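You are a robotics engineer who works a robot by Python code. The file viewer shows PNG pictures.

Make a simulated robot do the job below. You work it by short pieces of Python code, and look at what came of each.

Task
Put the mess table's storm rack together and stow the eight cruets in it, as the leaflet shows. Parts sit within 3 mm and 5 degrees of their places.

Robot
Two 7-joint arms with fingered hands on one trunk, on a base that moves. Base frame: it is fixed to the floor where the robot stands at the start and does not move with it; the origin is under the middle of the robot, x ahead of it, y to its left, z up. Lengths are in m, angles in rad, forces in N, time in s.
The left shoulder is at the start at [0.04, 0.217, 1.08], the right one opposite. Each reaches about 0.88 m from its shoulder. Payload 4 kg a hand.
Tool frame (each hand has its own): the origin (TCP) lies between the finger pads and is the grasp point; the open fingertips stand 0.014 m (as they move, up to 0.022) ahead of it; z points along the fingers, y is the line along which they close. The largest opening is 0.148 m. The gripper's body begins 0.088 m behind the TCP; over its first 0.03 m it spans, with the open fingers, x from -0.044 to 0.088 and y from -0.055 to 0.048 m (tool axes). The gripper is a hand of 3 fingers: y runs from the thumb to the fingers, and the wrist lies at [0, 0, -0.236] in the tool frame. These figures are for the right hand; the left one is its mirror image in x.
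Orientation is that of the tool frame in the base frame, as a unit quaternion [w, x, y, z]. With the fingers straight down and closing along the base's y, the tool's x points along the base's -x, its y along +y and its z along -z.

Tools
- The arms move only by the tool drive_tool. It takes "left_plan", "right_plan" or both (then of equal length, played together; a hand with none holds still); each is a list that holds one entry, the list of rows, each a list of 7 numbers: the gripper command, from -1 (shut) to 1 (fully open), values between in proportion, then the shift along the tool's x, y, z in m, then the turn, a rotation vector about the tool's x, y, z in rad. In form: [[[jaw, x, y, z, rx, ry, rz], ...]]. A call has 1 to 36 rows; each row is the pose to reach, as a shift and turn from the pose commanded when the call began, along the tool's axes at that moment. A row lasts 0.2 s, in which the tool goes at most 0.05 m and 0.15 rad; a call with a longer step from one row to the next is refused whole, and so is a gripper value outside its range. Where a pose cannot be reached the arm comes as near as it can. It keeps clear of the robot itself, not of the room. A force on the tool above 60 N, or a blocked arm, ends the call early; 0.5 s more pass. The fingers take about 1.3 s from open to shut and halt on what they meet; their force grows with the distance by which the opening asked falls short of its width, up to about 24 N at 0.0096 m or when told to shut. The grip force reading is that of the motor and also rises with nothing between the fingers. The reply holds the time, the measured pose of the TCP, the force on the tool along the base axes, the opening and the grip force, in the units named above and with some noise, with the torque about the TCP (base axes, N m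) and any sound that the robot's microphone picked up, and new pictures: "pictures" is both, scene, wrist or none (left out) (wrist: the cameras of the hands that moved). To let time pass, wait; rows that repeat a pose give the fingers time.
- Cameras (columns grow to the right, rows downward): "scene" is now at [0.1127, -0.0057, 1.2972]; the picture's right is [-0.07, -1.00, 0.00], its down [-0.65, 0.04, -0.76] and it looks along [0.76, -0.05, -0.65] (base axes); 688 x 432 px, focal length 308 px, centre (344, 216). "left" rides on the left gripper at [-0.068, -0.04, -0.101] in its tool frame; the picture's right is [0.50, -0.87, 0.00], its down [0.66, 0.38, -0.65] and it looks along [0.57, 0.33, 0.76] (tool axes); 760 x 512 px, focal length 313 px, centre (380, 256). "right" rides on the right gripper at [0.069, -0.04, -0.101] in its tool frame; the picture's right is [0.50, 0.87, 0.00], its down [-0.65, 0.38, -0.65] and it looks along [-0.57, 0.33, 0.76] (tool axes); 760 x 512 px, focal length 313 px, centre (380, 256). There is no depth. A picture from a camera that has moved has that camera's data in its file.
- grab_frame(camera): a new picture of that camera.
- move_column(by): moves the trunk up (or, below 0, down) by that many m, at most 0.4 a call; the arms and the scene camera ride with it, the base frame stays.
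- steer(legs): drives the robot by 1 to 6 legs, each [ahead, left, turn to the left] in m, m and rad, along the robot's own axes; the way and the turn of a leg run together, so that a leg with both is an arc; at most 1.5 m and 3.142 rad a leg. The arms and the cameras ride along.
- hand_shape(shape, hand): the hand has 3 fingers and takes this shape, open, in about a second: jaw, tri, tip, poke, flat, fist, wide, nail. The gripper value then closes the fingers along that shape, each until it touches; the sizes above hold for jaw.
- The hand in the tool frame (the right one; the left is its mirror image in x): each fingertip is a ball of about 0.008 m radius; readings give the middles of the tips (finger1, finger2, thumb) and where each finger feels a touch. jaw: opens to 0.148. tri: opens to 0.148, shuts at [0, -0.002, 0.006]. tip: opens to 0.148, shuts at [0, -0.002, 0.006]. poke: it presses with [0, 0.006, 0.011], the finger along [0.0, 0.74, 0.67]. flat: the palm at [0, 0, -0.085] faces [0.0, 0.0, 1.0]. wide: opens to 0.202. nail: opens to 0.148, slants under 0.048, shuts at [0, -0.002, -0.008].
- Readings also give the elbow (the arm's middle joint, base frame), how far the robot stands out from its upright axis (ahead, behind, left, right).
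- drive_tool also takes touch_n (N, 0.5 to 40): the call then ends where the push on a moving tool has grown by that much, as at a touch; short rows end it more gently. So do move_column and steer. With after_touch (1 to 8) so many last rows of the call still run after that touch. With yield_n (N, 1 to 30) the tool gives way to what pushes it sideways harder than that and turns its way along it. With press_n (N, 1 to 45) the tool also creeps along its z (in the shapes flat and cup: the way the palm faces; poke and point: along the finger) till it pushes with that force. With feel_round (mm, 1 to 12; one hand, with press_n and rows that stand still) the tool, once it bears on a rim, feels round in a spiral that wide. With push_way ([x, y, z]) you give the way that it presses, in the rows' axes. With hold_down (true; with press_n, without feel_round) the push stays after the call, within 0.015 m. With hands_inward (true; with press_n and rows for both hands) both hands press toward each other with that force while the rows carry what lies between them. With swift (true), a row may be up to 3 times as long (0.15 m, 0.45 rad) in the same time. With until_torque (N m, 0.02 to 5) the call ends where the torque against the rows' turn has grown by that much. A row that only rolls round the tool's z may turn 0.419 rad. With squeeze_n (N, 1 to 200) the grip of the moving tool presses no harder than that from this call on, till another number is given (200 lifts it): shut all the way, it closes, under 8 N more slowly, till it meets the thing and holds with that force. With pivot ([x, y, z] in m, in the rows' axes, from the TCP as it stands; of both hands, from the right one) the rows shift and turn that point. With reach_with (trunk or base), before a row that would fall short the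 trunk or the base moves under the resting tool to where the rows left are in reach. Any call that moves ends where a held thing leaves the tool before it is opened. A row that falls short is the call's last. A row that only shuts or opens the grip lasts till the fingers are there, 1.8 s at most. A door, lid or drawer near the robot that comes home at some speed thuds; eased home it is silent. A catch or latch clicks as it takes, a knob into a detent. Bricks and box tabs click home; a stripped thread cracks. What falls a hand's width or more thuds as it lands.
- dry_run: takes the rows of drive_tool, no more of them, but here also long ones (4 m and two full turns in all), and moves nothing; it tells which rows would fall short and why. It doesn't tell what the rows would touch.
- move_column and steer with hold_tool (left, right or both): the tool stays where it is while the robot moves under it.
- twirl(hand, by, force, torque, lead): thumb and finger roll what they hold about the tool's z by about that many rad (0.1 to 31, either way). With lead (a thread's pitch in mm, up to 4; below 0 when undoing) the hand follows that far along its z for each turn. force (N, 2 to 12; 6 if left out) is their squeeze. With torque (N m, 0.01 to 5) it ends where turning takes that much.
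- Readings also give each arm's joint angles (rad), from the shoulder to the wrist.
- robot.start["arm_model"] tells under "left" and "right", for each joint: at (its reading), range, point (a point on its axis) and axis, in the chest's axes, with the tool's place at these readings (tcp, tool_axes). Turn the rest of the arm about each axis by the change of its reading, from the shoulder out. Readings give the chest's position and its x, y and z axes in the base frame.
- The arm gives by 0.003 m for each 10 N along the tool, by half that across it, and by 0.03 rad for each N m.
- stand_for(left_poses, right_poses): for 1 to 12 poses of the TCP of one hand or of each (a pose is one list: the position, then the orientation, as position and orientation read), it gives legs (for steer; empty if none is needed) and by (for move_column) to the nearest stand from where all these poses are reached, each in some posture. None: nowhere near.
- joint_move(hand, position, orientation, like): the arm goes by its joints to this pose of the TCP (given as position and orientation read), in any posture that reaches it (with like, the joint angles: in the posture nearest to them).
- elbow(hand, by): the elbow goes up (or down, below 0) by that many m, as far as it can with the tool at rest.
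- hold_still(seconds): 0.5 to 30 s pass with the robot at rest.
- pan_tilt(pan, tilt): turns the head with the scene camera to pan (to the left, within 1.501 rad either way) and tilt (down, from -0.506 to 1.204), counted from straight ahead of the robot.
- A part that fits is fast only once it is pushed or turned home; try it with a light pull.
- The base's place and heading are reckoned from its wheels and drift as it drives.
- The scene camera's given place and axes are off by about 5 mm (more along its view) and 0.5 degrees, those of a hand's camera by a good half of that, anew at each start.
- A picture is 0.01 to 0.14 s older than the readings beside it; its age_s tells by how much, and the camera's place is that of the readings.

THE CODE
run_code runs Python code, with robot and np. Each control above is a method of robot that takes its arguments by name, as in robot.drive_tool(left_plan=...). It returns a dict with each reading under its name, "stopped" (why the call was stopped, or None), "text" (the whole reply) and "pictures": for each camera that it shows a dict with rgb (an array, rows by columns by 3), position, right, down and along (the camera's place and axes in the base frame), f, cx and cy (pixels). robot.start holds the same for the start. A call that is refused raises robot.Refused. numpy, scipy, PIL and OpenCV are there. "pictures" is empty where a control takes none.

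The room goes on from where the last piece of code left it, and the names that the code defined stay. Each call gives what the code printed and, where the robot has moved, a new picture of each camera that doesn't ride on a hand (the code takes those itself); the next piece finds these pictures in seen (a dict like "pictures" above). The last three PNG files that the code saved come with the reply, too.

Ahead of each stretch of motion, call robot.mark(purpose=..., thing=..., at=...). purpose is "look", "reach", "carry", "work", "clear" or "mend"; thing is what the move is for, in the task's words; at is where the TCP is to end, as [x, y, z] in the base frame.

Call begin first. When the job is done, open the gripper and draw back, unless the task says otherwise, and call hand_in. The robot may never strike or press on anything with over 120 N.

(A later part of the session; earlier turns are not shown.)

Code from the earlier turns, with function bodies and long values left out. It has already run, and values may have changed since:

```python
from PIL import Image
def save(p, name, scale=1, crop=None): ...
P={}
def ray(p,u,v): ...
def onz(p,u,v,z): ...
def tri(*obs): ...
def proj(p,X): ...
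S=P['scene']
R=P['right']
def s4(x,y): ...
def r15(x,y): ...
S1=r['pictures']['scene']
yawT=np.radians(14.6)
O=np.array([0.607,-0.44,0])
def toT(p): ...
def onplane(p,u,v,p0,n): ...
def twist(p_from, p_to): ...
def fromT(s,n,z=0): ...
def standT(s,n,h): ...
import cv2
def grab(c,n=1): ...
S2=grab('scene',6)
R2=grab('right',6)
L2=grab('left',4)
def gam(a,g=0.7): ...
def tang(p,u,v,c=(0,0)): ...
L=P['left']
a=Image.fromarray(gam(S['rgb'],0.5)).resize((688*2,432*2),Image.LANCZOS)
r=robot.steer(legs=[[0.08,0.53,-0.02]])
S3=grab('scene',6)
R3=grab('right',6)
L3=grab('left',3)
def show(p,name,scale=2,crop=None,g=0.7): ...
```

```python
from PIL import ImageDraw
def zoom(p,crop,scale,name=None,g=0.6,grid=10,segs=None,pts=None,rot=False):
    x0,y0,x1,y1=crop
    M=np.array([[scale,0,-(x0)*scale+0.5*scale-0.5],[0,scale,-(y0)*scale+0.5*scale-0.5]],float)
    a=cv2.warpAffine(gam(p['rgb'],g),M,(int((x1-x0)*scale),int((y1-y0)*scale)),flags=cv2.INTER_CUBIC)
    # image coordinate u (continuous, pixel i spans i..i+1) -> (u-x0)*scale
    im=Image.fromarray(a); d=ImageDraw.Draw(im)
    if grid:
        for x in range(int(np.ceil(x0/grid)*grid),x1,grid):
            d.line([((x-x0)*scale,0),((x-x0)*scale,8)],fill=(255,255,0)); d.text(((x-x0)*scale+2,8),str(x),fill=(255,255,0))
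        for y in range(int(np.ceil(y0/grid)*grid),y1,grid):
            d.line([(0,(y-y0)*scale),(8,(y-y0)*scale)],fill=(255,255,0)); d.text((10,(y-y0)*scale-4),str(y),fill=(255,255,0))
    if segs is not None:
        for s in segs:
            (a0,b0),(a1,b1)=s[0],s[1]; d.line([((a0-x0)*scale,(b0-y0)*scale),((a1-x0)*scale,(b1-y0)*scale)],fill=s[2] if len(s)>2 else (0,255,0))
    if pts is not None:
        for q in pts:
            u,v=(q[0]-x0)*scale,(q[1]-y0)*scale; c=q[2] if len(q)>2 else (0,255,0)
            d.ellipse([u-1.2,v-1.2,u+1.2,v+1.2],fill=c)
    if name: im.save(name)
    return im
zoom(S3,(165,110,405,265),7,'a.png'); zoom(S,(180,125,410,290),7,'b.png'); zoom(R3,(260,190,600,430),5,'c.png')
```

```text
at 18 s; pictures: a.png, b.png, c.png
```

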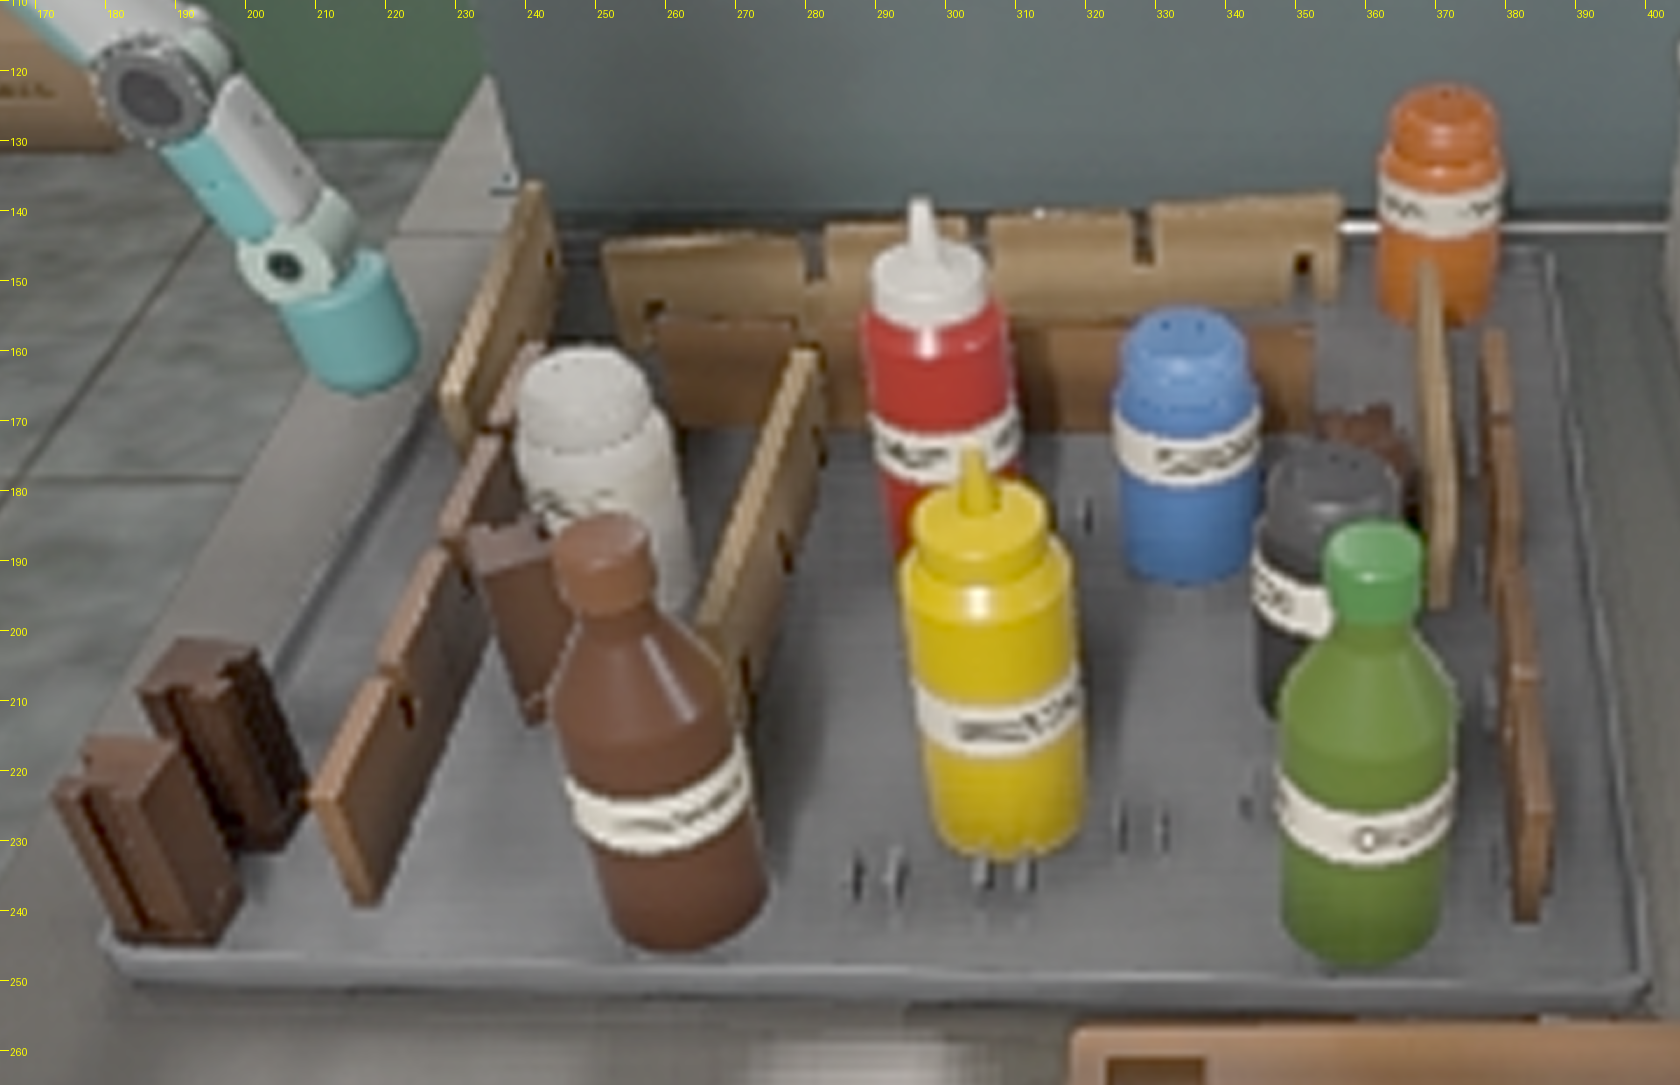

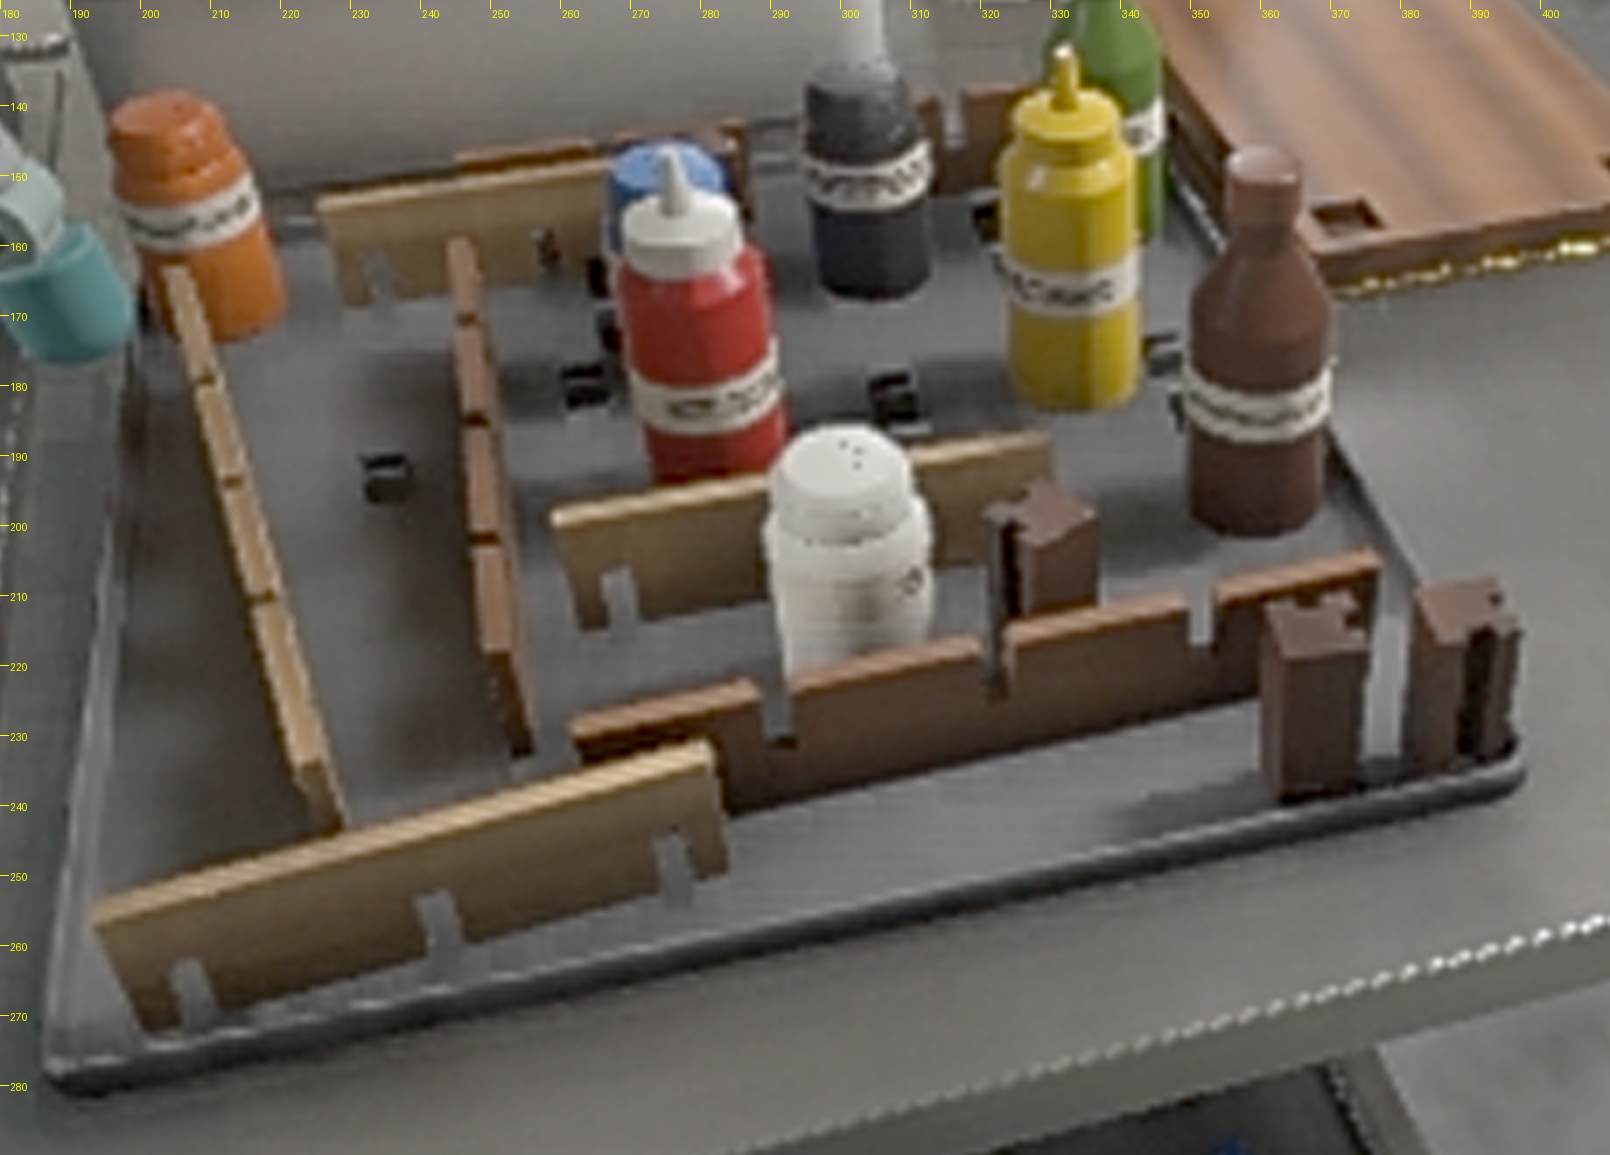

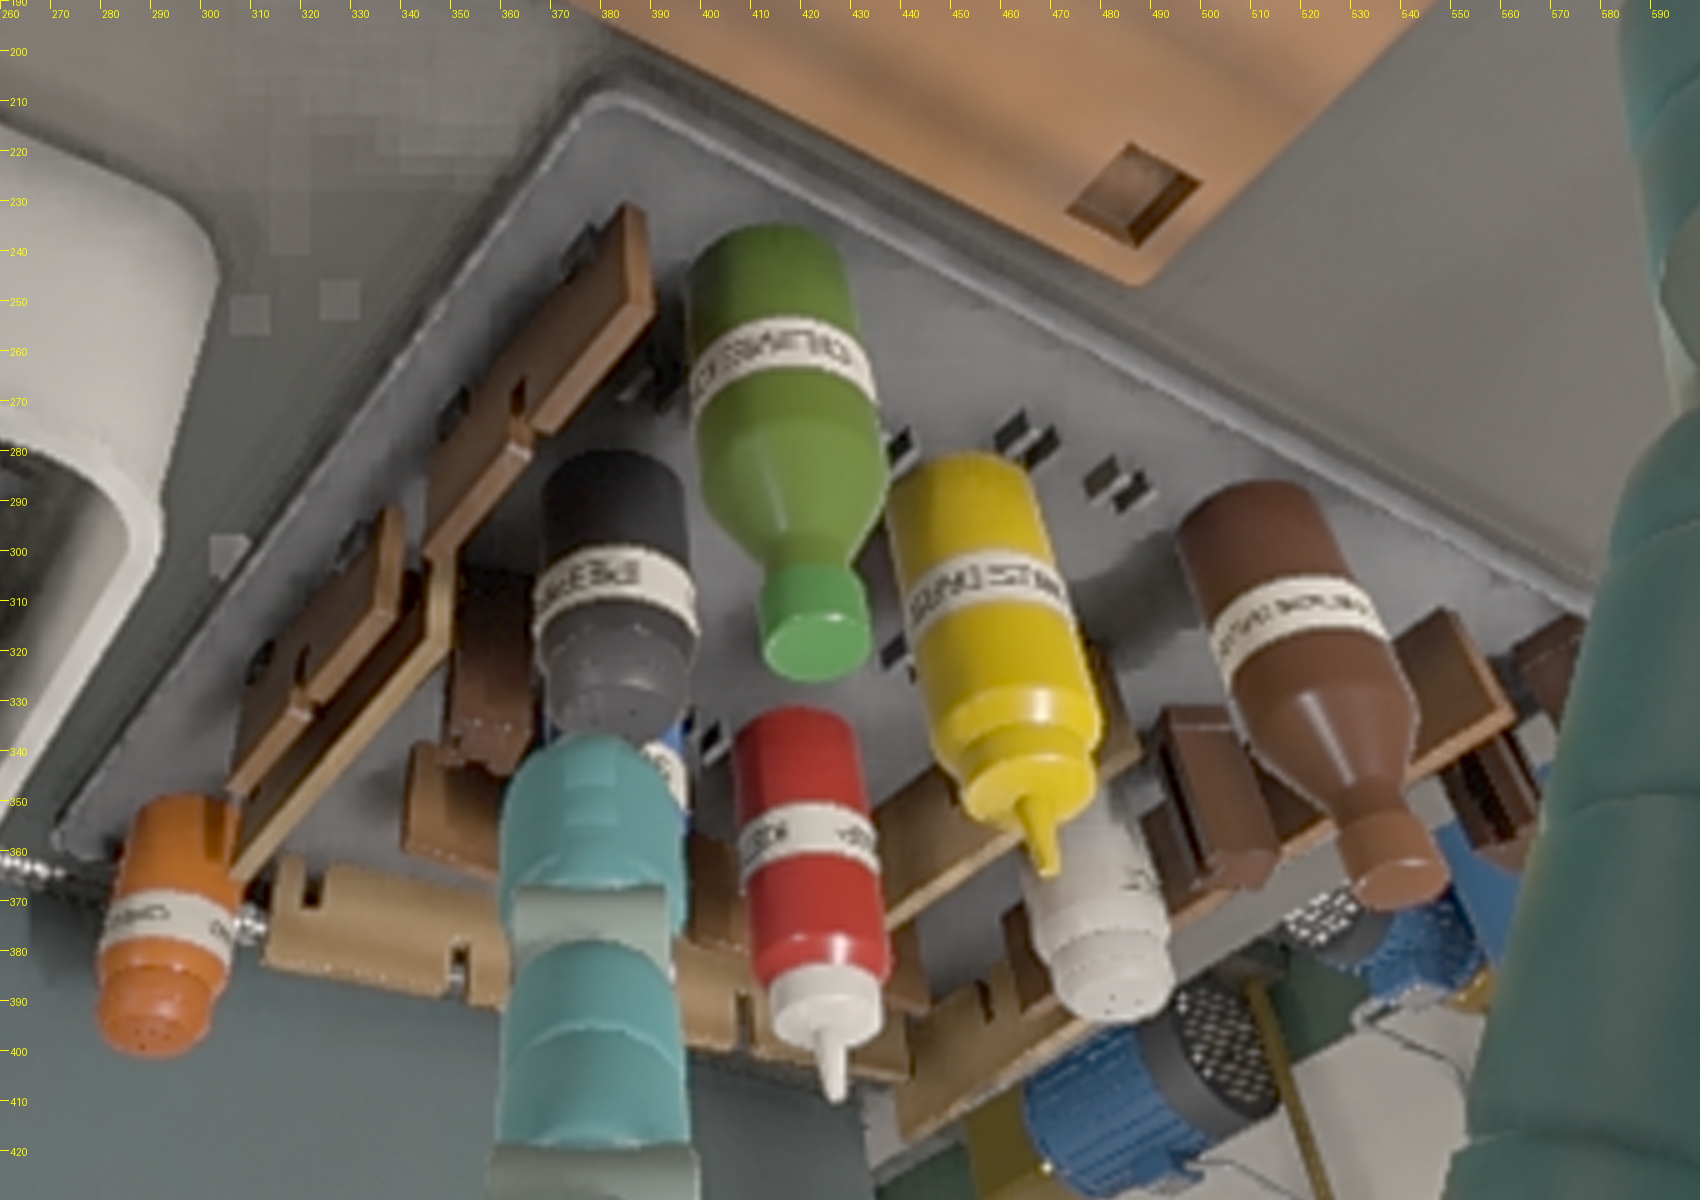

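```python
from scipy.optimize import least_squares
from scipy.spatial.transform import Rotation as Rot
A_=lambda x,y:('S3',165+x/7,110+y/7)
B_=lambda x,y:('S0',180+x/7,125+y/7)
C_=lambda x,y:('R3',260+x/5,190+y/5)
D_=lambda x,y:('R0',x/1.5,y/1.5)
obs=dict(
 red=[A_(920,200),B_(667,148),C_(840,1100),D_(640,612)],
 yellow=[A_(974,448),B_(1063,46),C_(1050,875),D_(506,609)],
 green=[A_(1375,548),C_(816,645),('S0',160+708/4,20+374/4),D_(452,640)],
 brown=[A_(600,538),B_(1264,162),C_(1397,880),D_(484,558)],
 white=[A_(582,378),B_(843,458),C_(1122,995),D_(650,509)],
 orange=[A_(1447,103),B_(165,108),C_(150,1035),D_(697,644)],
 blue=[A_(1185,330),B_(666,160)],
 black=[A_(1333,470),B_(856,78),C_(618,715)],
 cA0=[A_(450,398),B_(705,748)],cA1=[A_(534,185),B_(97,912)],
 cB0=[B_(1048,437),C_(1130,748)],cB1=[A_(805,353),B_(555,515)],
 cC0=[A_(1443,528),C_(438,645)],cC1=[A_(1428,262),B_(320,203),C_(240,875)],
 L10=[A_(326,795),B_(1375,557),C_(1510,715)],L11=[A_(535,343),B_(572,725)],
 L20=[A_(657,318),B_(495,648)],L21=[A_(1313,330),B_(459,240),C_(405,845)],
 D0=[A_(603,245),B_(310,765),C_(910,1078)],D1=[A_(1340,197),B_(175,268),C_(265,962)],
 S10=[A_(1537,822),C_(647,305)],S11=[A_(1513,572),C_(436,552)],
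 S20=[A_(1503,470),C_(393,600)],S21=[A_(1494,332),B_(455,160),C_(232,790)],
 p1=[A_(122,767),B_(1466,608)],p2=[A_(200,670),B_(1314,622)],p3=[A_(510,545),B_(1043,512),C_(1230,865)],p4=[A_(1357,425),B_(715,135),C_(487,750)],
 sBL=[('S3',330.4,266.4),B_(1346,217),C_(1133,195),D_(405,520)],
 sBR=[('S3',474.5,265.5),('R3',595/2,256/2),('S0',160+735/4,20+398/4),D_(396,611)],
 sFL=[('S3',327.5,334),('S0',160+1014/4,20+515/4),D_(290,496)],
 tc=[('S3',70,392.5),('S0',516,229)],
)
views=dict(S3=(S3,'scene',1),R3=(R3,'right',1),S0=(S,'scene',0),R0=(R,'right',0))
def Rz(a): return np.array([[np.cos(a),-np.sin(a),0],[np.sin(a),np.cos(a),0],[0,0,1.]])
def camW(p,mount,st):
    Rc=np.c_[p['right'],p['down'],p['along']]; u,_,vt=np.linalg.svd(Rc); Rc=u@vt
    o=p['position']+Rc@mount[:3]; Rc=Rc@Rot.from_rotvec(mount[3:]).as_matrix()
    Z=Rz(st[2]); o=Z@o+np.array([st[0],st[1],0]); Rc=Z@Rc
    q=dict(p); q.update(position=o,right=Rc[:,0],down=Rc[:,1],along=Rc[:,2]); return q
stT=np.r_[(-Rz(-yawT)@O)[:2],-yawT]   # odometry -> table frame
names=list(obs)
def unpack(x):
    m=dict(scene=x[0:6],right=x[6:12]); st={0:stT,1:stT+x[12:15]}
    return m,st,x[15:].reshape(-1,3)
def res(x):
    m,st,X=unpack(x); cs={k:camW(p,m[c],st[s]) for k,(p,c,s) in views.items()}; r=[]
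    for n,Xi in zip(names,X):
        for k,u,v in obs[n]: r+=list((proj(cs[k],Xi)-[u,v])/0.7)
    r+=list(x[0:6]/np.array([.003,.003,.005,.005,.005,.005]))+list(x[6:12]/np.array([.002,.002,.003,.003,.003,.003]))
    return np.array(r)
X0=[tri(*[(camW(views[k][0],np.zeros(6),stT),u,v) for k,u,v in obs[n]])[0] for n in names]
sol=least_squares(res,np.r_[np.zeros(15),np.ravel(X0)],loss='soft_l1')
m,st,X=unpack(sol.x); print(m,sol.x[12:15],np.sqrt(np.mean(sol.fun**2)))
cs={k:camW(p,m[c],st[s]) for k,(p,c,s) in views.items()}
MP={}
for n,Xi in zip(names,X):
    MP[n]=Xi; print(n,Xi,[np.round(np.linalg.norm(proj(cs[k],Xi)-[u,v]),1) for k,u,v in obs[n]])
print('robot',Rz(st[1][2])@np.r_[r['robot x, y, heading'][:2],0]+np.r_[st[1][:2],0],r['robot x, y, heading'][2]+st[1][2])
```

```text
{'scene': array([ 0.0015, -0.006 , -0.0022,  0.0021,  0.0001,  0.0021]), 'right': array([ 0.0006, -0.0006,  0.0032,  0.0005,  0.0029,  0.0016])} [-0.0439  0.0156  0.014 ] 1.1268412117334654
red [0.2849 0.487  0.9688] [np.float64(0.6), np.float64(0.6), np.float64(0.5), np.float64(0.3)]
yellow [0.3154 0.3437 0.9686] [np.float64(1.0), np.float64(0.5), np.float64(0.4), np.float64(0.1)]
green [0.4249 0.2966 0.9648] [np.float64(0.2), np.float64(0.2), np.float64(0.5), np.float64(0.1)]
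brown [0.2211 0.3049 0.9647] [np.float64(0.9), np.float64(0.2), np.float64(0.5), np.float64(0.3)]
white [0.1695 0.4598 0.9178] [np.float64(0.7), np.float64(0.3), np.float64(0.5), np.float64(0.3)]
orange [0.4743 0.6573 0.92  ] [np.float64(0.5), np.float64(0.2), np.float64(0.4), np.float64(1.2)]
blue [0.3714 0.4825 0.9207] [np.float64(0.2), np.float64(0.2)]
black [0.4186 0.4    0.9181] [np.float64(0.5), np.float64(0.1), np.float64(0.3)]
cA0 [0.1013 0.5196 0.875 ] [np.float64(0.5), np.float64(0.4)]
cA1 [0.0918 0.6845 0.8743] [np.float64(0.3), np.float64(0.2)]
cB0 [0.2198 0.3818 0.8742] [np.float64(0.1), np.float64(0.0)]
cB1 [0.227  0.5473 0.8753] [np.float64(0.3), np.float64(0.2)]
cC0 [0.4589 0.4458 0.8746] [np.float64(3.7), np.float64(0.6)]
cC1 [0.4647 0.6109 0.8757] [np.float64(0.6), np.float64(0.3), np.float64(0.4)]
L10 [0.1216 0.302  0.876 ] [np.float64(0.5), np.float64(0.3), np.float64(0.5)]
L11 [0.1235 0.555  0.8755] [np.float64(0.0), np.float64(0.0)]
L20 [0.1661 0.5729 0.8753] [np.float64(0.0), np.float64(0.0)]
L21 [0.4179 0.561  0.8753] [np.float64(0.4), np.float64(0.3), np.float64(0.3)]
D0 [0.1318 0.6284 0.8753] [np.float64(0.8), np.float64(0.4), np.float64(0.2)]
D1 [0.4319 0.6662 0.8764] [np.float64(0.6), np.float64(0.3), np.float64(0.5)]
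S10 [0.4733 0.2879 0.8758] [np.float64(0.9), np.float64(0.5)]
S11 [0.479  0.4054 0.8753] [np.float64(0.1), np.float64(0.1)]
S20 [0.4795 0.4367 0.8733] [np.float64(7.2), np.float64(0.6)]
S21 [0.4873 0.5577 0.8751] [np.float64(0.1), np.float64(0.2), np.float64(0.2)]
p1 [0.0712 0.2963 0.8926] [np.float64(0.2), np.float64(0.2)]
p2 [0.0784 0.3409 0.8926] [np.float64(0.4), np.float64(0.4)]
p3 [0.1572 0.4024 0.8915] [np.float64(1.0), np.float64(0.4), np.float64(0.8)]
p4 [0.4312 0.4599 0.8977] [np.float64(0.6), np.float64(1.2), np.float64(0.9)]
sBL [0.3655 0.209  0.8495] [np.float64(0.1), np.float64(0.2), np.float64(0.1), np.float64(0.1)]
sBR [0.6352 0.2064 0.8511] [np.float64(0.3), np.float64(0.0), np.float64(0.2), np.float64(0.4)]
sFL [0.3635 0.0735 0.8508] [np.float64(0.7), np.float64(0.6), np.float64(5.6)]
tc [-0.003   0.0065  0.8227] [np.float64(0.0), np.float64(0.1)]
robot [ 0.3842 -0.2773  0.    ] 1.5581753083826537
at 18 s; pictures: none, as the robot has not moved
```

```python
AM=robot.start['arm_model']
def fk(hand,q):
    a=AM[hand]; Rm=np.eye(3); t=np.zeros(3); pts=[];axs=[]
    for i in range(7):
        ax=np.array(a['axis'][i]); ax=ax/np.linalg.norm(ax); p=np.array(a['point'][i])
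        pts.append(Rm@p+t); axs.append(Rm@ax)
        Ri=Rot.from_rotvec(ax*(q[i]-a['at'][i])).as_matrix()
        t=t+Rm@(p-Ri@p); Rm=Rm@Ri
    return Rm@np.array(a['tcp'])+t, Rm@np.array(a['tool_axes']).T, np.array(pts), np.array(axs)
def ik(hand,p,Rt,q0,n=150):
    q=np.array(q0,float); lim=np.array(AM[hand]['range'])
    for it in range(n):
        x,Rm,pts,axs=fk(hand,q); e=np.r_[p-x,0.3*Rot.from_matrix(Rt@Rm.T).as_rotvec()]
        if np.linalg.norm(e)<2e-4: break
        J=np.r_[np.cross(axs,x-pts).T,0.3*axs.T]
        dq=J.T@np.linalg.solve(J@J.T+1e-4*np.eye(6),e); dq*=min(1,0.15/np.abs(dq).max())
        q=np.clip(q+dq,lim[:,0],lim[:,1])
    return q,np.linalg.norm(e),pts[3]
def Rdown(yaw):  # tool x points along azimuth yaw, z down
    x=np.array([np.cos(yaw),np.sin(yaw),0]); z=np.array([0,0,-1.]); return np.c_[x,np.cross(z,x),z]
def q2R(q): return Rot.from_quat([q[1],q[2],q[3],q[0]]).as_matrix()
def R2q(Rm): x,y,z,w=Rot.from_matrix(Rm).as_quat(); return [w,x,y,z]
stB=(0.225,-0.25,np.radians(30))
def inchest(p,Rt,stn,zc=1.17):
    Z=Rz(-stn[2]); return Z@(np.array(p)-[stn[0],stn[1],0])-[0.004,0,zc], Z@Rt
tg=dict(p1=(0.071,0.296,.885),p4=(0.431,0.46,.885),FL=(0.3635,0.0735,.89),FLup=(0.3635,0.0735,.98),BR=(.635,.206,.89),L1=(.122,.42,.865),L2=(.29,.567,.865),L2up=(.29,.55,1.03),S2=(.483,.5,.865),cA=(.097,.6,.865),mid=(.5,.14,.9))
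for n,p in tg.items():
    out=[]
    for yw in (210,120,30,-60):
        q,e,el=ik('left',*inchest(p,Rdown(np.radians(yw)),stB),r['left_joint angles'])
        out.append((yw,round(e,3),round(q[6],2)))
    print(n,out,np.round(q,2),el)
print(r['left_position'],r['left_orientation'])
ps=[robot.grab_frame(camera='left') for _ in range(6)]
print(ps[0].keys())
print(np.array([np.r_[p['pictures']['left']['position'],p['pictures']['left']['right'],p['pictures']['left']['down']] for p in ps]))
print(proj(S3,R3['position']),proj(S3,L3['position']))
```

```text
p1 [(210, np.float64(0.0), np.float64(-2.22)), (120, np.float64(0.071), np.float64(-3.0)), (30, np.float64(0.0), np.float64(0.93)), (-60, np.float64(0.0), np.float64(-0.65))] [ 1.9   2.2  -1.87  2.21 -2.43  2.04 -0.65] [-0.1423  0.5291 -0.0695]
p4 [(210, np.float64(0.0), np.float64(-1.97)), (120, np.float64(0.146), np.float64(-3.0)), (30, np.float64(0.0), np.float64(1.04)), (-60, np.float64(0.0), np.float64(-0.45))] [ 1.45  1.02 -1.54  1.13 -2.15  1.78 -0.45] [ 0.2511  0.5116 -0.0233]
FL [(210, np.float64(0.034), np.float64(-0.5)), (120, np.float64(0.036), np.float64(-1.98)), (30, np.float64(0.03), np.float64(2.25)), (-60, np.float64(0.032), np.float64(0.93))] [ 1.23  0.92 -1.39  2.51 -2.46  2.09  0.93] [ 0.2682  0.4894 -0.0735]
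FLup [(210, np.float64(0.032), np.float64(-0.55)), (120, np.float64(0.034), np.float64(-2.07)), (30, np.float64(0.028), np.float64(2.23)), (-60, np.float64(0.03), np.float64(0.92))] [ 1.45  0.9  -1.2   2.51 -2.16  2.22  0.92] [ 0.2852  0.4839 -0.0166]
BR [(210, np.float64(0.0), np.float64(-1.31)), (120, np.float64(0.0), np.float64(-2.83)), (30, np.float64(0.0), np.float64(1.55)), (-60, np.float64(0.0), np.float64(0.16))] [ 1.4   0.51 -1.42  1.33 -2.37  1.96  0.16] [ 0.3647  0.369  -0.0495]
L1 [(210, np.float64(0.0), np.float64(-2.23)), (120, np.float64(0.173), np.float64(-3.0)), (30, np.float64(0.0), np.float64(0.95)), (-60, np.float64(0.0), np.float64(-0.64))] [ 1.91  1.85 -2.03  1.72 -2.23  1.76 -0.64] [-0.0298  0.5751 -0.0364]
L2 [(210, np.float64(0.0), np.float64(-2.52)), (120, np.float64(0.319), np.float64(-3.0)), (30, np.float64(0.0), np.float64(0.58)), (-60, np.float64(0.0), np.float64(-0.96))] [ 1.45  1.09 -1.69  0.65 -1.93  1.67 -0.96] [ 0.2276  0.5273 -0.0249]
L2up [(210, np.float64(0.0), np.float64(-2.61)), (120, np.float64(0.339), np.float64(-3.0)), (30, np.float64(0.0), np.float64(0.41)), (-60, np.float64(0.0), np.float64(-1.08))] [ 1.91  1.14 -1.82  0.8  -2.24  2.12 -1.08] [0.205  0.5369 0.0542]
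S2 [(210, np.float64(0.0), np.float64(-2.32)), (120, np.float64(0.255), np.float64(-3.0)), (30, np.float64(0.0), np.float64(0.75)), (-60, np.float64(0.0), np.float64(-0.78))] [ 1.43  0.69 -1.53  0.46 -2.11  1.75 -0.78] [ 0.333   0.4267 -0.0377]
cA [(210, np.float64(0.031), np.float64(-3.0)), (120, np.float64(0.472), np.float64(-3.0)), (30, np.float64(0.002), np.float64(0.02)), (-60, np.float64(0.002), np.float64(-1.55))] [ 1.41  1.19 -2.07  0.19 -1.44  1.67 -1.55] [ 0.1906  0.546  -0.0388]
mid [(210, np.float64(0.0), np.float64(-0.9)), (120, np.float64(0.0), np.float64(-2.39)), (30, np.float64(0.0), np.float64(1.87)), (-60, np.float64(0.0), np.float64(0.54))] [ 1.33  0.78 -1.38  2.04 -2.4   2.06  0.54] [ 0.31    0.4518 -0.058 ]
[0.7408, -0.2401, 1.0976] [0.001, 0.784, -0.621, 0.0]
dict_keys(['stopped', 'text', 'taken', 'pictures'])
[[ 0.7637 -0.1639  1.1984  0.9582 -0.2862  0.0007 -0.2167 -0.7238  0.6552]
 [ 0.7637 -0.1639  1.1984  0.9582 -0.2862  0.0007 -0.2167 -0.7238  0.6552]
 [ 0.7637 -0.1639  1.1984  0.9582 -0.2862  0.0007 -0.2167 -0.7238  0.6552]
 [ 0.7637 -0.1639  1.1984  0.9582 -0.2862  0.0007 -0.2167 -0.7238  0.6552]
 [ 0.7637 -0.1639  1.1984  0.9582 -0.2862  0.0007 -0.2167 -0.7238  0.6552]
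 [ 0.7637 -0.1639  1.1984  0.9582 -0.2862  0.0007 -0.2167 -0.7238  0.6552]]
[642.6094 112.9245] [172.9984  50.388 ]
at 18 s; pictures: none, as the robot has not moved
```

```python
from scipy.spatial.transform import Slerp
ST=[st[1].copy()]      # odometry -> table frame, one for each stand
LAST={'r':r}; JAW={'left':1.0,'right':1.0}; LOG=[]
def o2w(p,Rm=None,s=None):
    s=ST[-1] if s is None else s; Z=Rz(s[2]); q=Z@np.array(p)+[s[0],s[1],0]
    return q if Rm is None else (q,Z@Rm)
def w2o(p,Rm=None,s=None):
    s=ST[-1] if s is None else s; Z=Rz(-s[2]); q=Z@(np.array(p)-[s[0],s[1],0])
    return q if Rm is None else (q,Z@Rm)
def pose(hand='left',r=None):
    r=LAST['r'] if r is None else r
    return o2w(r[hand+'_position'],q2R(np.array(r[hand+'_orientation'])/np.linalg.norm(r[hand+'_orientation'])))
def yawof(Rm): return np.degrees(np.arctan2(Rm[1,0],Rm[0,0]))
def RD(deg): return Rdown(np.radians(deg))
def jaw(w): return float(np.clip(w/0.148*2-1,-1,1))
def path(p0,R0,j0,wps,vmax=0.04,wmax=0.135,blend=0.03,nmin=2):
    # wps: list of (p,R,jaw); None keeps the last; corners are rounded, speed is eased
    Ps=[np.array(p0)];Rs=[R0];Js=[j0]
    for p,Rm,j in wps:
        Ps.append(Ps[-1] if p is None else np.array(p,float)); Rs.append(Rs[-1] if Rm is None else Rm); Js.append(Js[-1] if j is None else j)
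    Ps=np.array(Ps); RR=Rot.from_matrix(Rs)
    cost=[max(np.linalg.norm(Ps[i+1]-Ps[i])/vmax,(RR[i].inv()*RR[i+1]).magnitude()/wmax,abs(Js[i+1]-Js[i])/0.3,1e-3) for i in range(len(wps))]
    u=np.r_[0,np.cumsum(cost)]; U=u[-1]; sl=Slerp(u,RR)
    n=max(nmin,int(np.ceil(U+min(2.0,1+U/2))))
    ta=min(n/2,n-U); vv=U/(n-ta)
    def s(t): return vv*t*t/(2*ta) if t<ta else (U-vv*(n-t)**2/(2*ta) if t>n-ta else vv*(t-ta/2))
    out=[]
    for k in range(1,n+1):
        x=min(U,max(0,s(k))); h=min(blend/vmax,x,U-x); xs=np.clip(x+h*np.linspace(-1,1,9),0,U)
        p=np.array([np.interp(xs,u,Ps[:,i]).mean() for i in range(3)])
        out.append((p,sl(xs).mean().as_matrix(),float(np.interp(x,u,Js))))
    return out
def torows(p0,R0,pts):
    return [[float(np.clip(j,-1,1))]+[float(v) for v in R0.T@(p-p0)]+[float(v) for v in Rot.from_matrix(R0.T@Rm).as_rotvec()] for p,Rm,j in pts]
def brief(r,hand='left'):
    p,Rm=pose(hand,r)
    print(f"t={r['time']} stop={r['stopped']} p={p} yaw={yawof(Rm):.2f} z-axis={Rm[:,2]} F={r[hand+'_ft_force']} w={r[hand+'_grip_width']} gf={r[hand+'_gripper_force']} q={r[hand+'_joint angles']} elbow={o2w(r[hand+'_elbow'])}")
    known=('time','left_position','left_orientation','left_ft_','left_grip','left_shape','left_fingertips','left_joint','left_elbow','right_position','right_orientation','right_ft_','right_grip','right_shape','right_fingertips','right_joint','right_elbow','trunk travel','robot x','stands out','chest','head pan')
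    for l in r['text'].split('\n'):
        if l.strip() and not l.startswith(known): print('   >',l)
def go(wps,hand='left',vmax=0.04,wmax=0.135,blend=0.03,hold=0,dry=False,nmin=2,quiet=False,**kw):
    p0,R0=pose(hand); pts=path(p0,R0,JAW[hand],wps,vmax,wmax,blend,nmin); pts+=[pts[-1]]*hold
    rows=torows(p0,R0,pts)
    if dry:
        rr=robot.dry_run(**{hand+'_plan':[rows]}); print(len(rows),'rows:',rr['text']); return pts
    rr=robot.drive_tool(**{hand+'_plan':[rows]},**kw); LAST['r']=rr; JAW[hand]=pts[-1][2]; LOG.append(rr)
    if not quiet: brief(rr,hand)
    return rr
def mark(purpose,thing,at): robot.mark(purpose=purpose,thing=thing,at=[float(v) for v in w2o(at)])
V={}
def snap(name,cam='left',n=4,hand=None):
    p=grab(cam,n); p['cam']=cam; p['st']=len(ST)-1; p['r']=LAST['r']; V[name]=p; return p
for k,p,c in (('S3',S3,'scene'),('R3',R3,'right'),('L3',L3,'left')):
    p['cam']=c; p['st']=0; p['r']=r; V[k]=p
print(pose())
tgt=np.array([0.078,0.341,0.97])
go([(tgt,RD(0),jaw(0.052))],dry=True)
mark('reach','post',[0.078,0.341,0.888])
r=go([(tgt,RD(0),jaw(0.052))])
print(r['left_fingertips'])
snap('La1'); snap('Sa1','scene')
show(V['La1'],'a.png',2); zoom(V['Sa1'],(90,60,290,270),6,'b.png')
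```

```text
(array([0.1417, 0.1845, 1.0976]), array([[-0.0098, -1.    , -0.0016],
       [-1.    ,  0.0098, -0.0012],
       [ 0.0012,  0.0016, -1.    ]]))
14 rows: every row is in reach
left fingertips at the last pose, as now bent (base frame): [[0.581, -0.162, 0.964], [0.719, -0.128, 0.965], [0.621, -0.025, 0.964]]
t=22.6 stop=None p=[0.076  0.3403 0.9712] yaw=-0.02 z-axis=[ 0.  0. -1.] F=[0.1, -0.1, -0.1] w=0.0507 gf=0.0 q=[1.81, 0.607, -1.6, 1.037, -2.231, 2.192, -0.326] elbow=[-0.0136  0.0716  1.1551]
   > left joints allow a turn about the tool's z of: [2.793, -3.665]
[[-0.0297, 0.0167, 0.0058], [0.0295, 0.0158, 0.0058], [0.001, -0.0343, 0.006]]
at 23 s; pictures: scene, a.png, b.png
```

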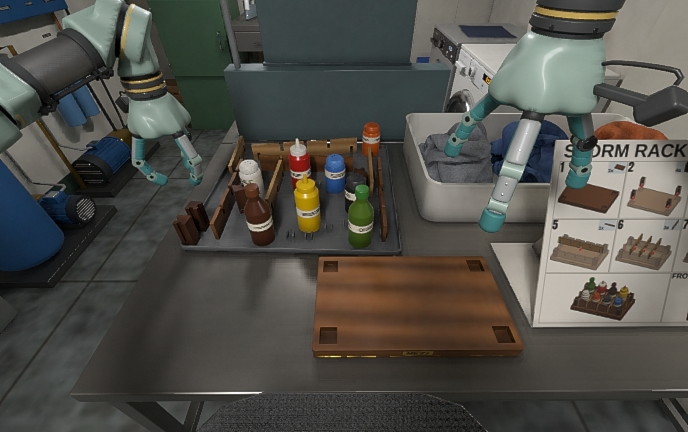

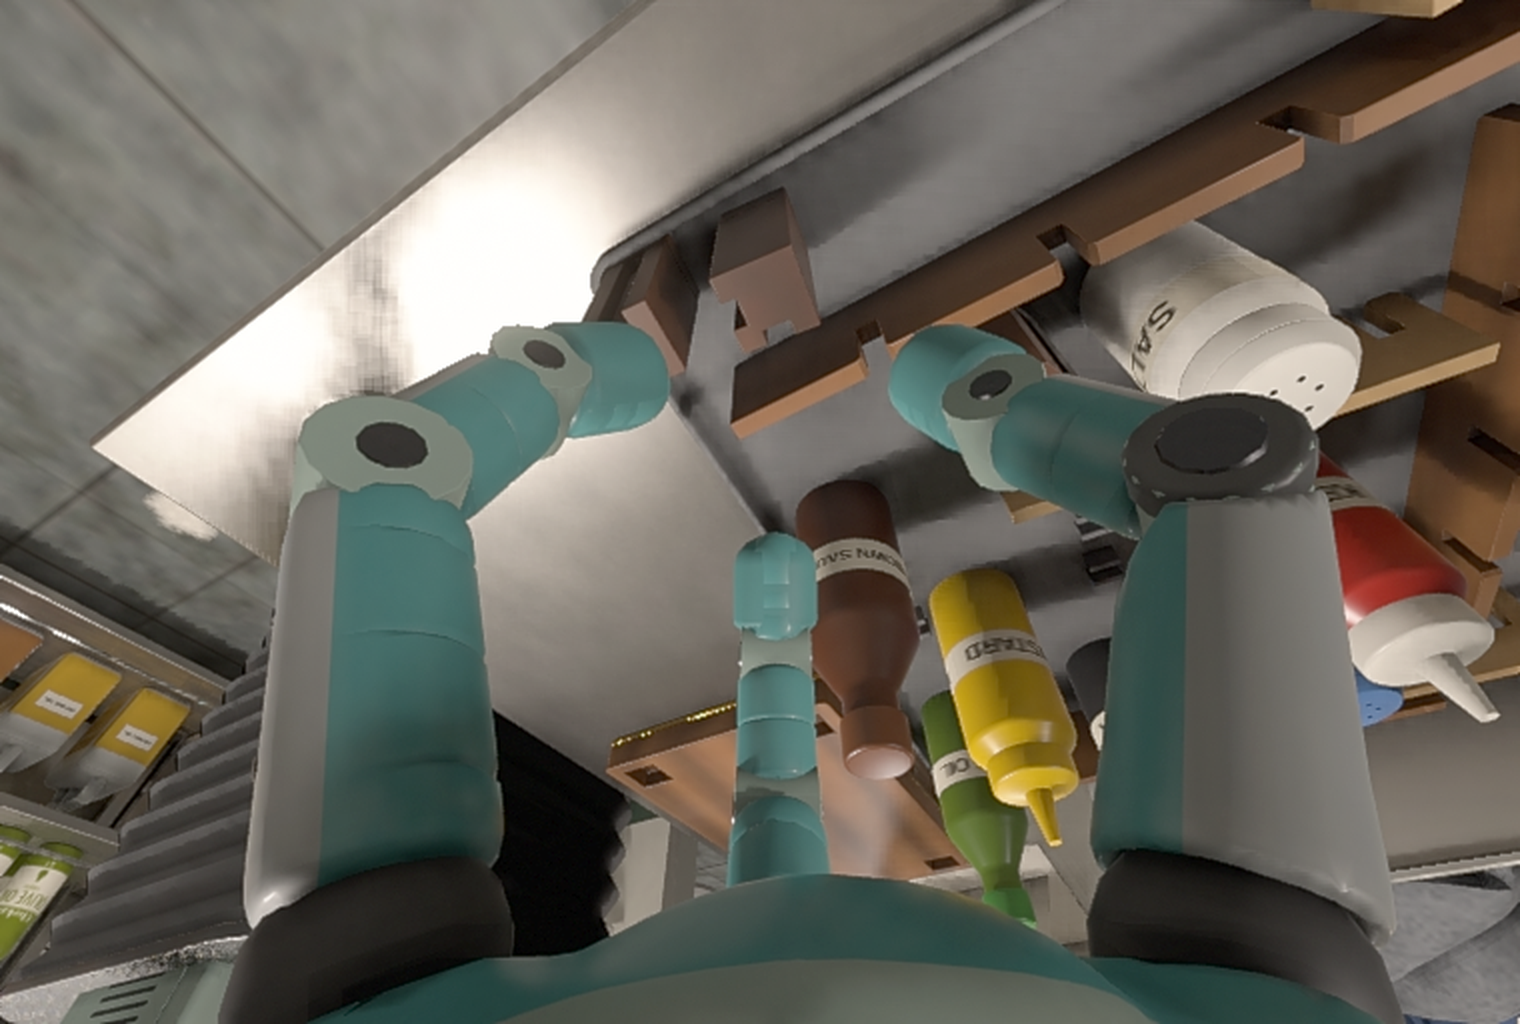

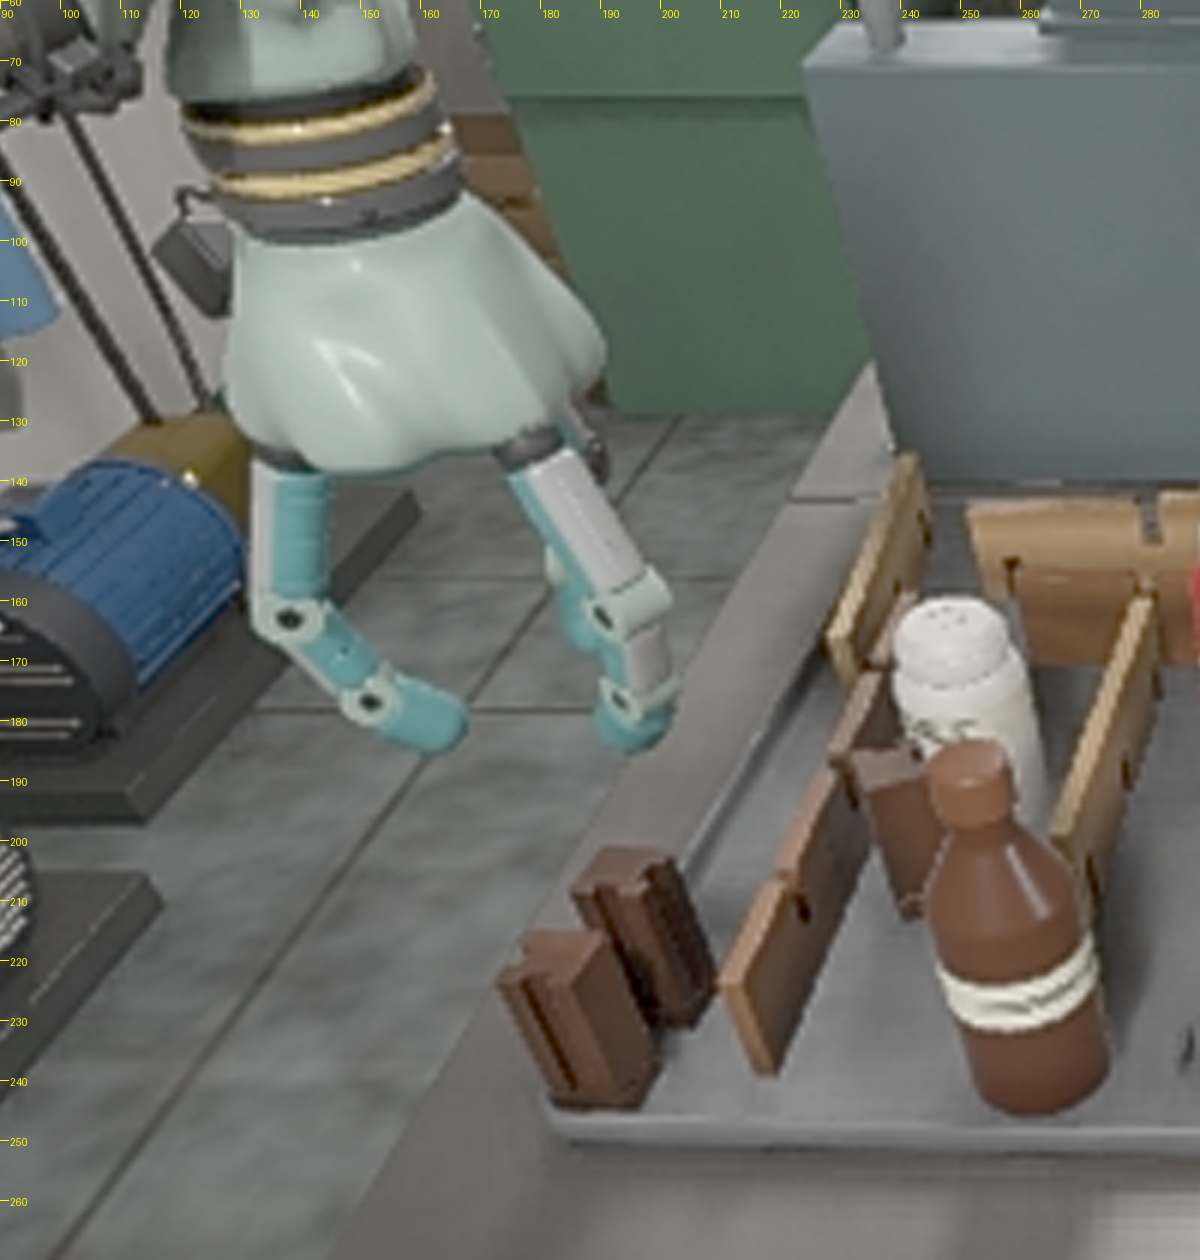

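```python
La1=V['La1']
zoom(La1,(280,80,460,230),9,'a.png'); zoom(La1,(500,0,760,160),6,'b.png')
def fingerpt(p,u,v,az,off=0.009,hand='left'):
    rr=p['r']; Rt=q2R(rr[hand+'_orientation']); t=np.array(rr[hand+'_position'])
    o,d=ray(p,u,v); o=Rt.T@(o-t); d=Rt.T@d
    e=np.array([np.cos(np.radians(az)),np.sin(np.radians(az)),0]); n=np.cross([0,0,1],e); n*=np.sign(n@o)
    x=o+d*(off-n@o)/(n@d); return np.round([x@e,x[2]],4)
for nm,(x,y),az in [('pip',(391,445),150),('dip',(543,353),150),('pip',(1210,436),270),('dip',(990,384),270)]:
    print(nm,fingerpt(La1,x/2,y/2,az))
for nm,(x,y),az in [('base',(380,930),150),('tipend',(668,385),150),('tipend',(890,375),270)]:
    print(nm,fingerpt(La1,x/2,y/2,az,0.0))
print('open')
for nm,(x,y),az in [('pip',(279,437),150),('dip',(319,274),150),('pip',(1303,432),270),('dip',(1254,270),270)]:
    print(nm,fingerpt(V['L3'],x/2,y/2,az))
c=camW(La1,np.zeros(6),np.zeros(3)); rr=La1['r']; Rt=q2R(rr['left_orientation'])
for f in rr['left_fingertips']: print(proj(c,np.array(rr['left_position'])+Rt@np.array(f))*2)
```

```text
pip [ 0.0564 -0.04  ]
dip [ 0.0468 -0.0067]
pip [ 0.0629 -0.043 ]
dip [ 0.0456 -0.0158]
base [ 0.0369 -0.0849]
tipend [0.0232 0.0177]
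tipend [0.0307 0.0152]
open
pip [ 0.0659 -0.0437]
dip [ 0.0776 -0.0112]
pip [ 0.0707 -0.0461]
dip [ 0.0824 -0.0156]
[610.7461 389.2282]
[765.9669 571.4976]
[916.8479 393.5093]
at 23 s; pictures: a.png, b.png
```

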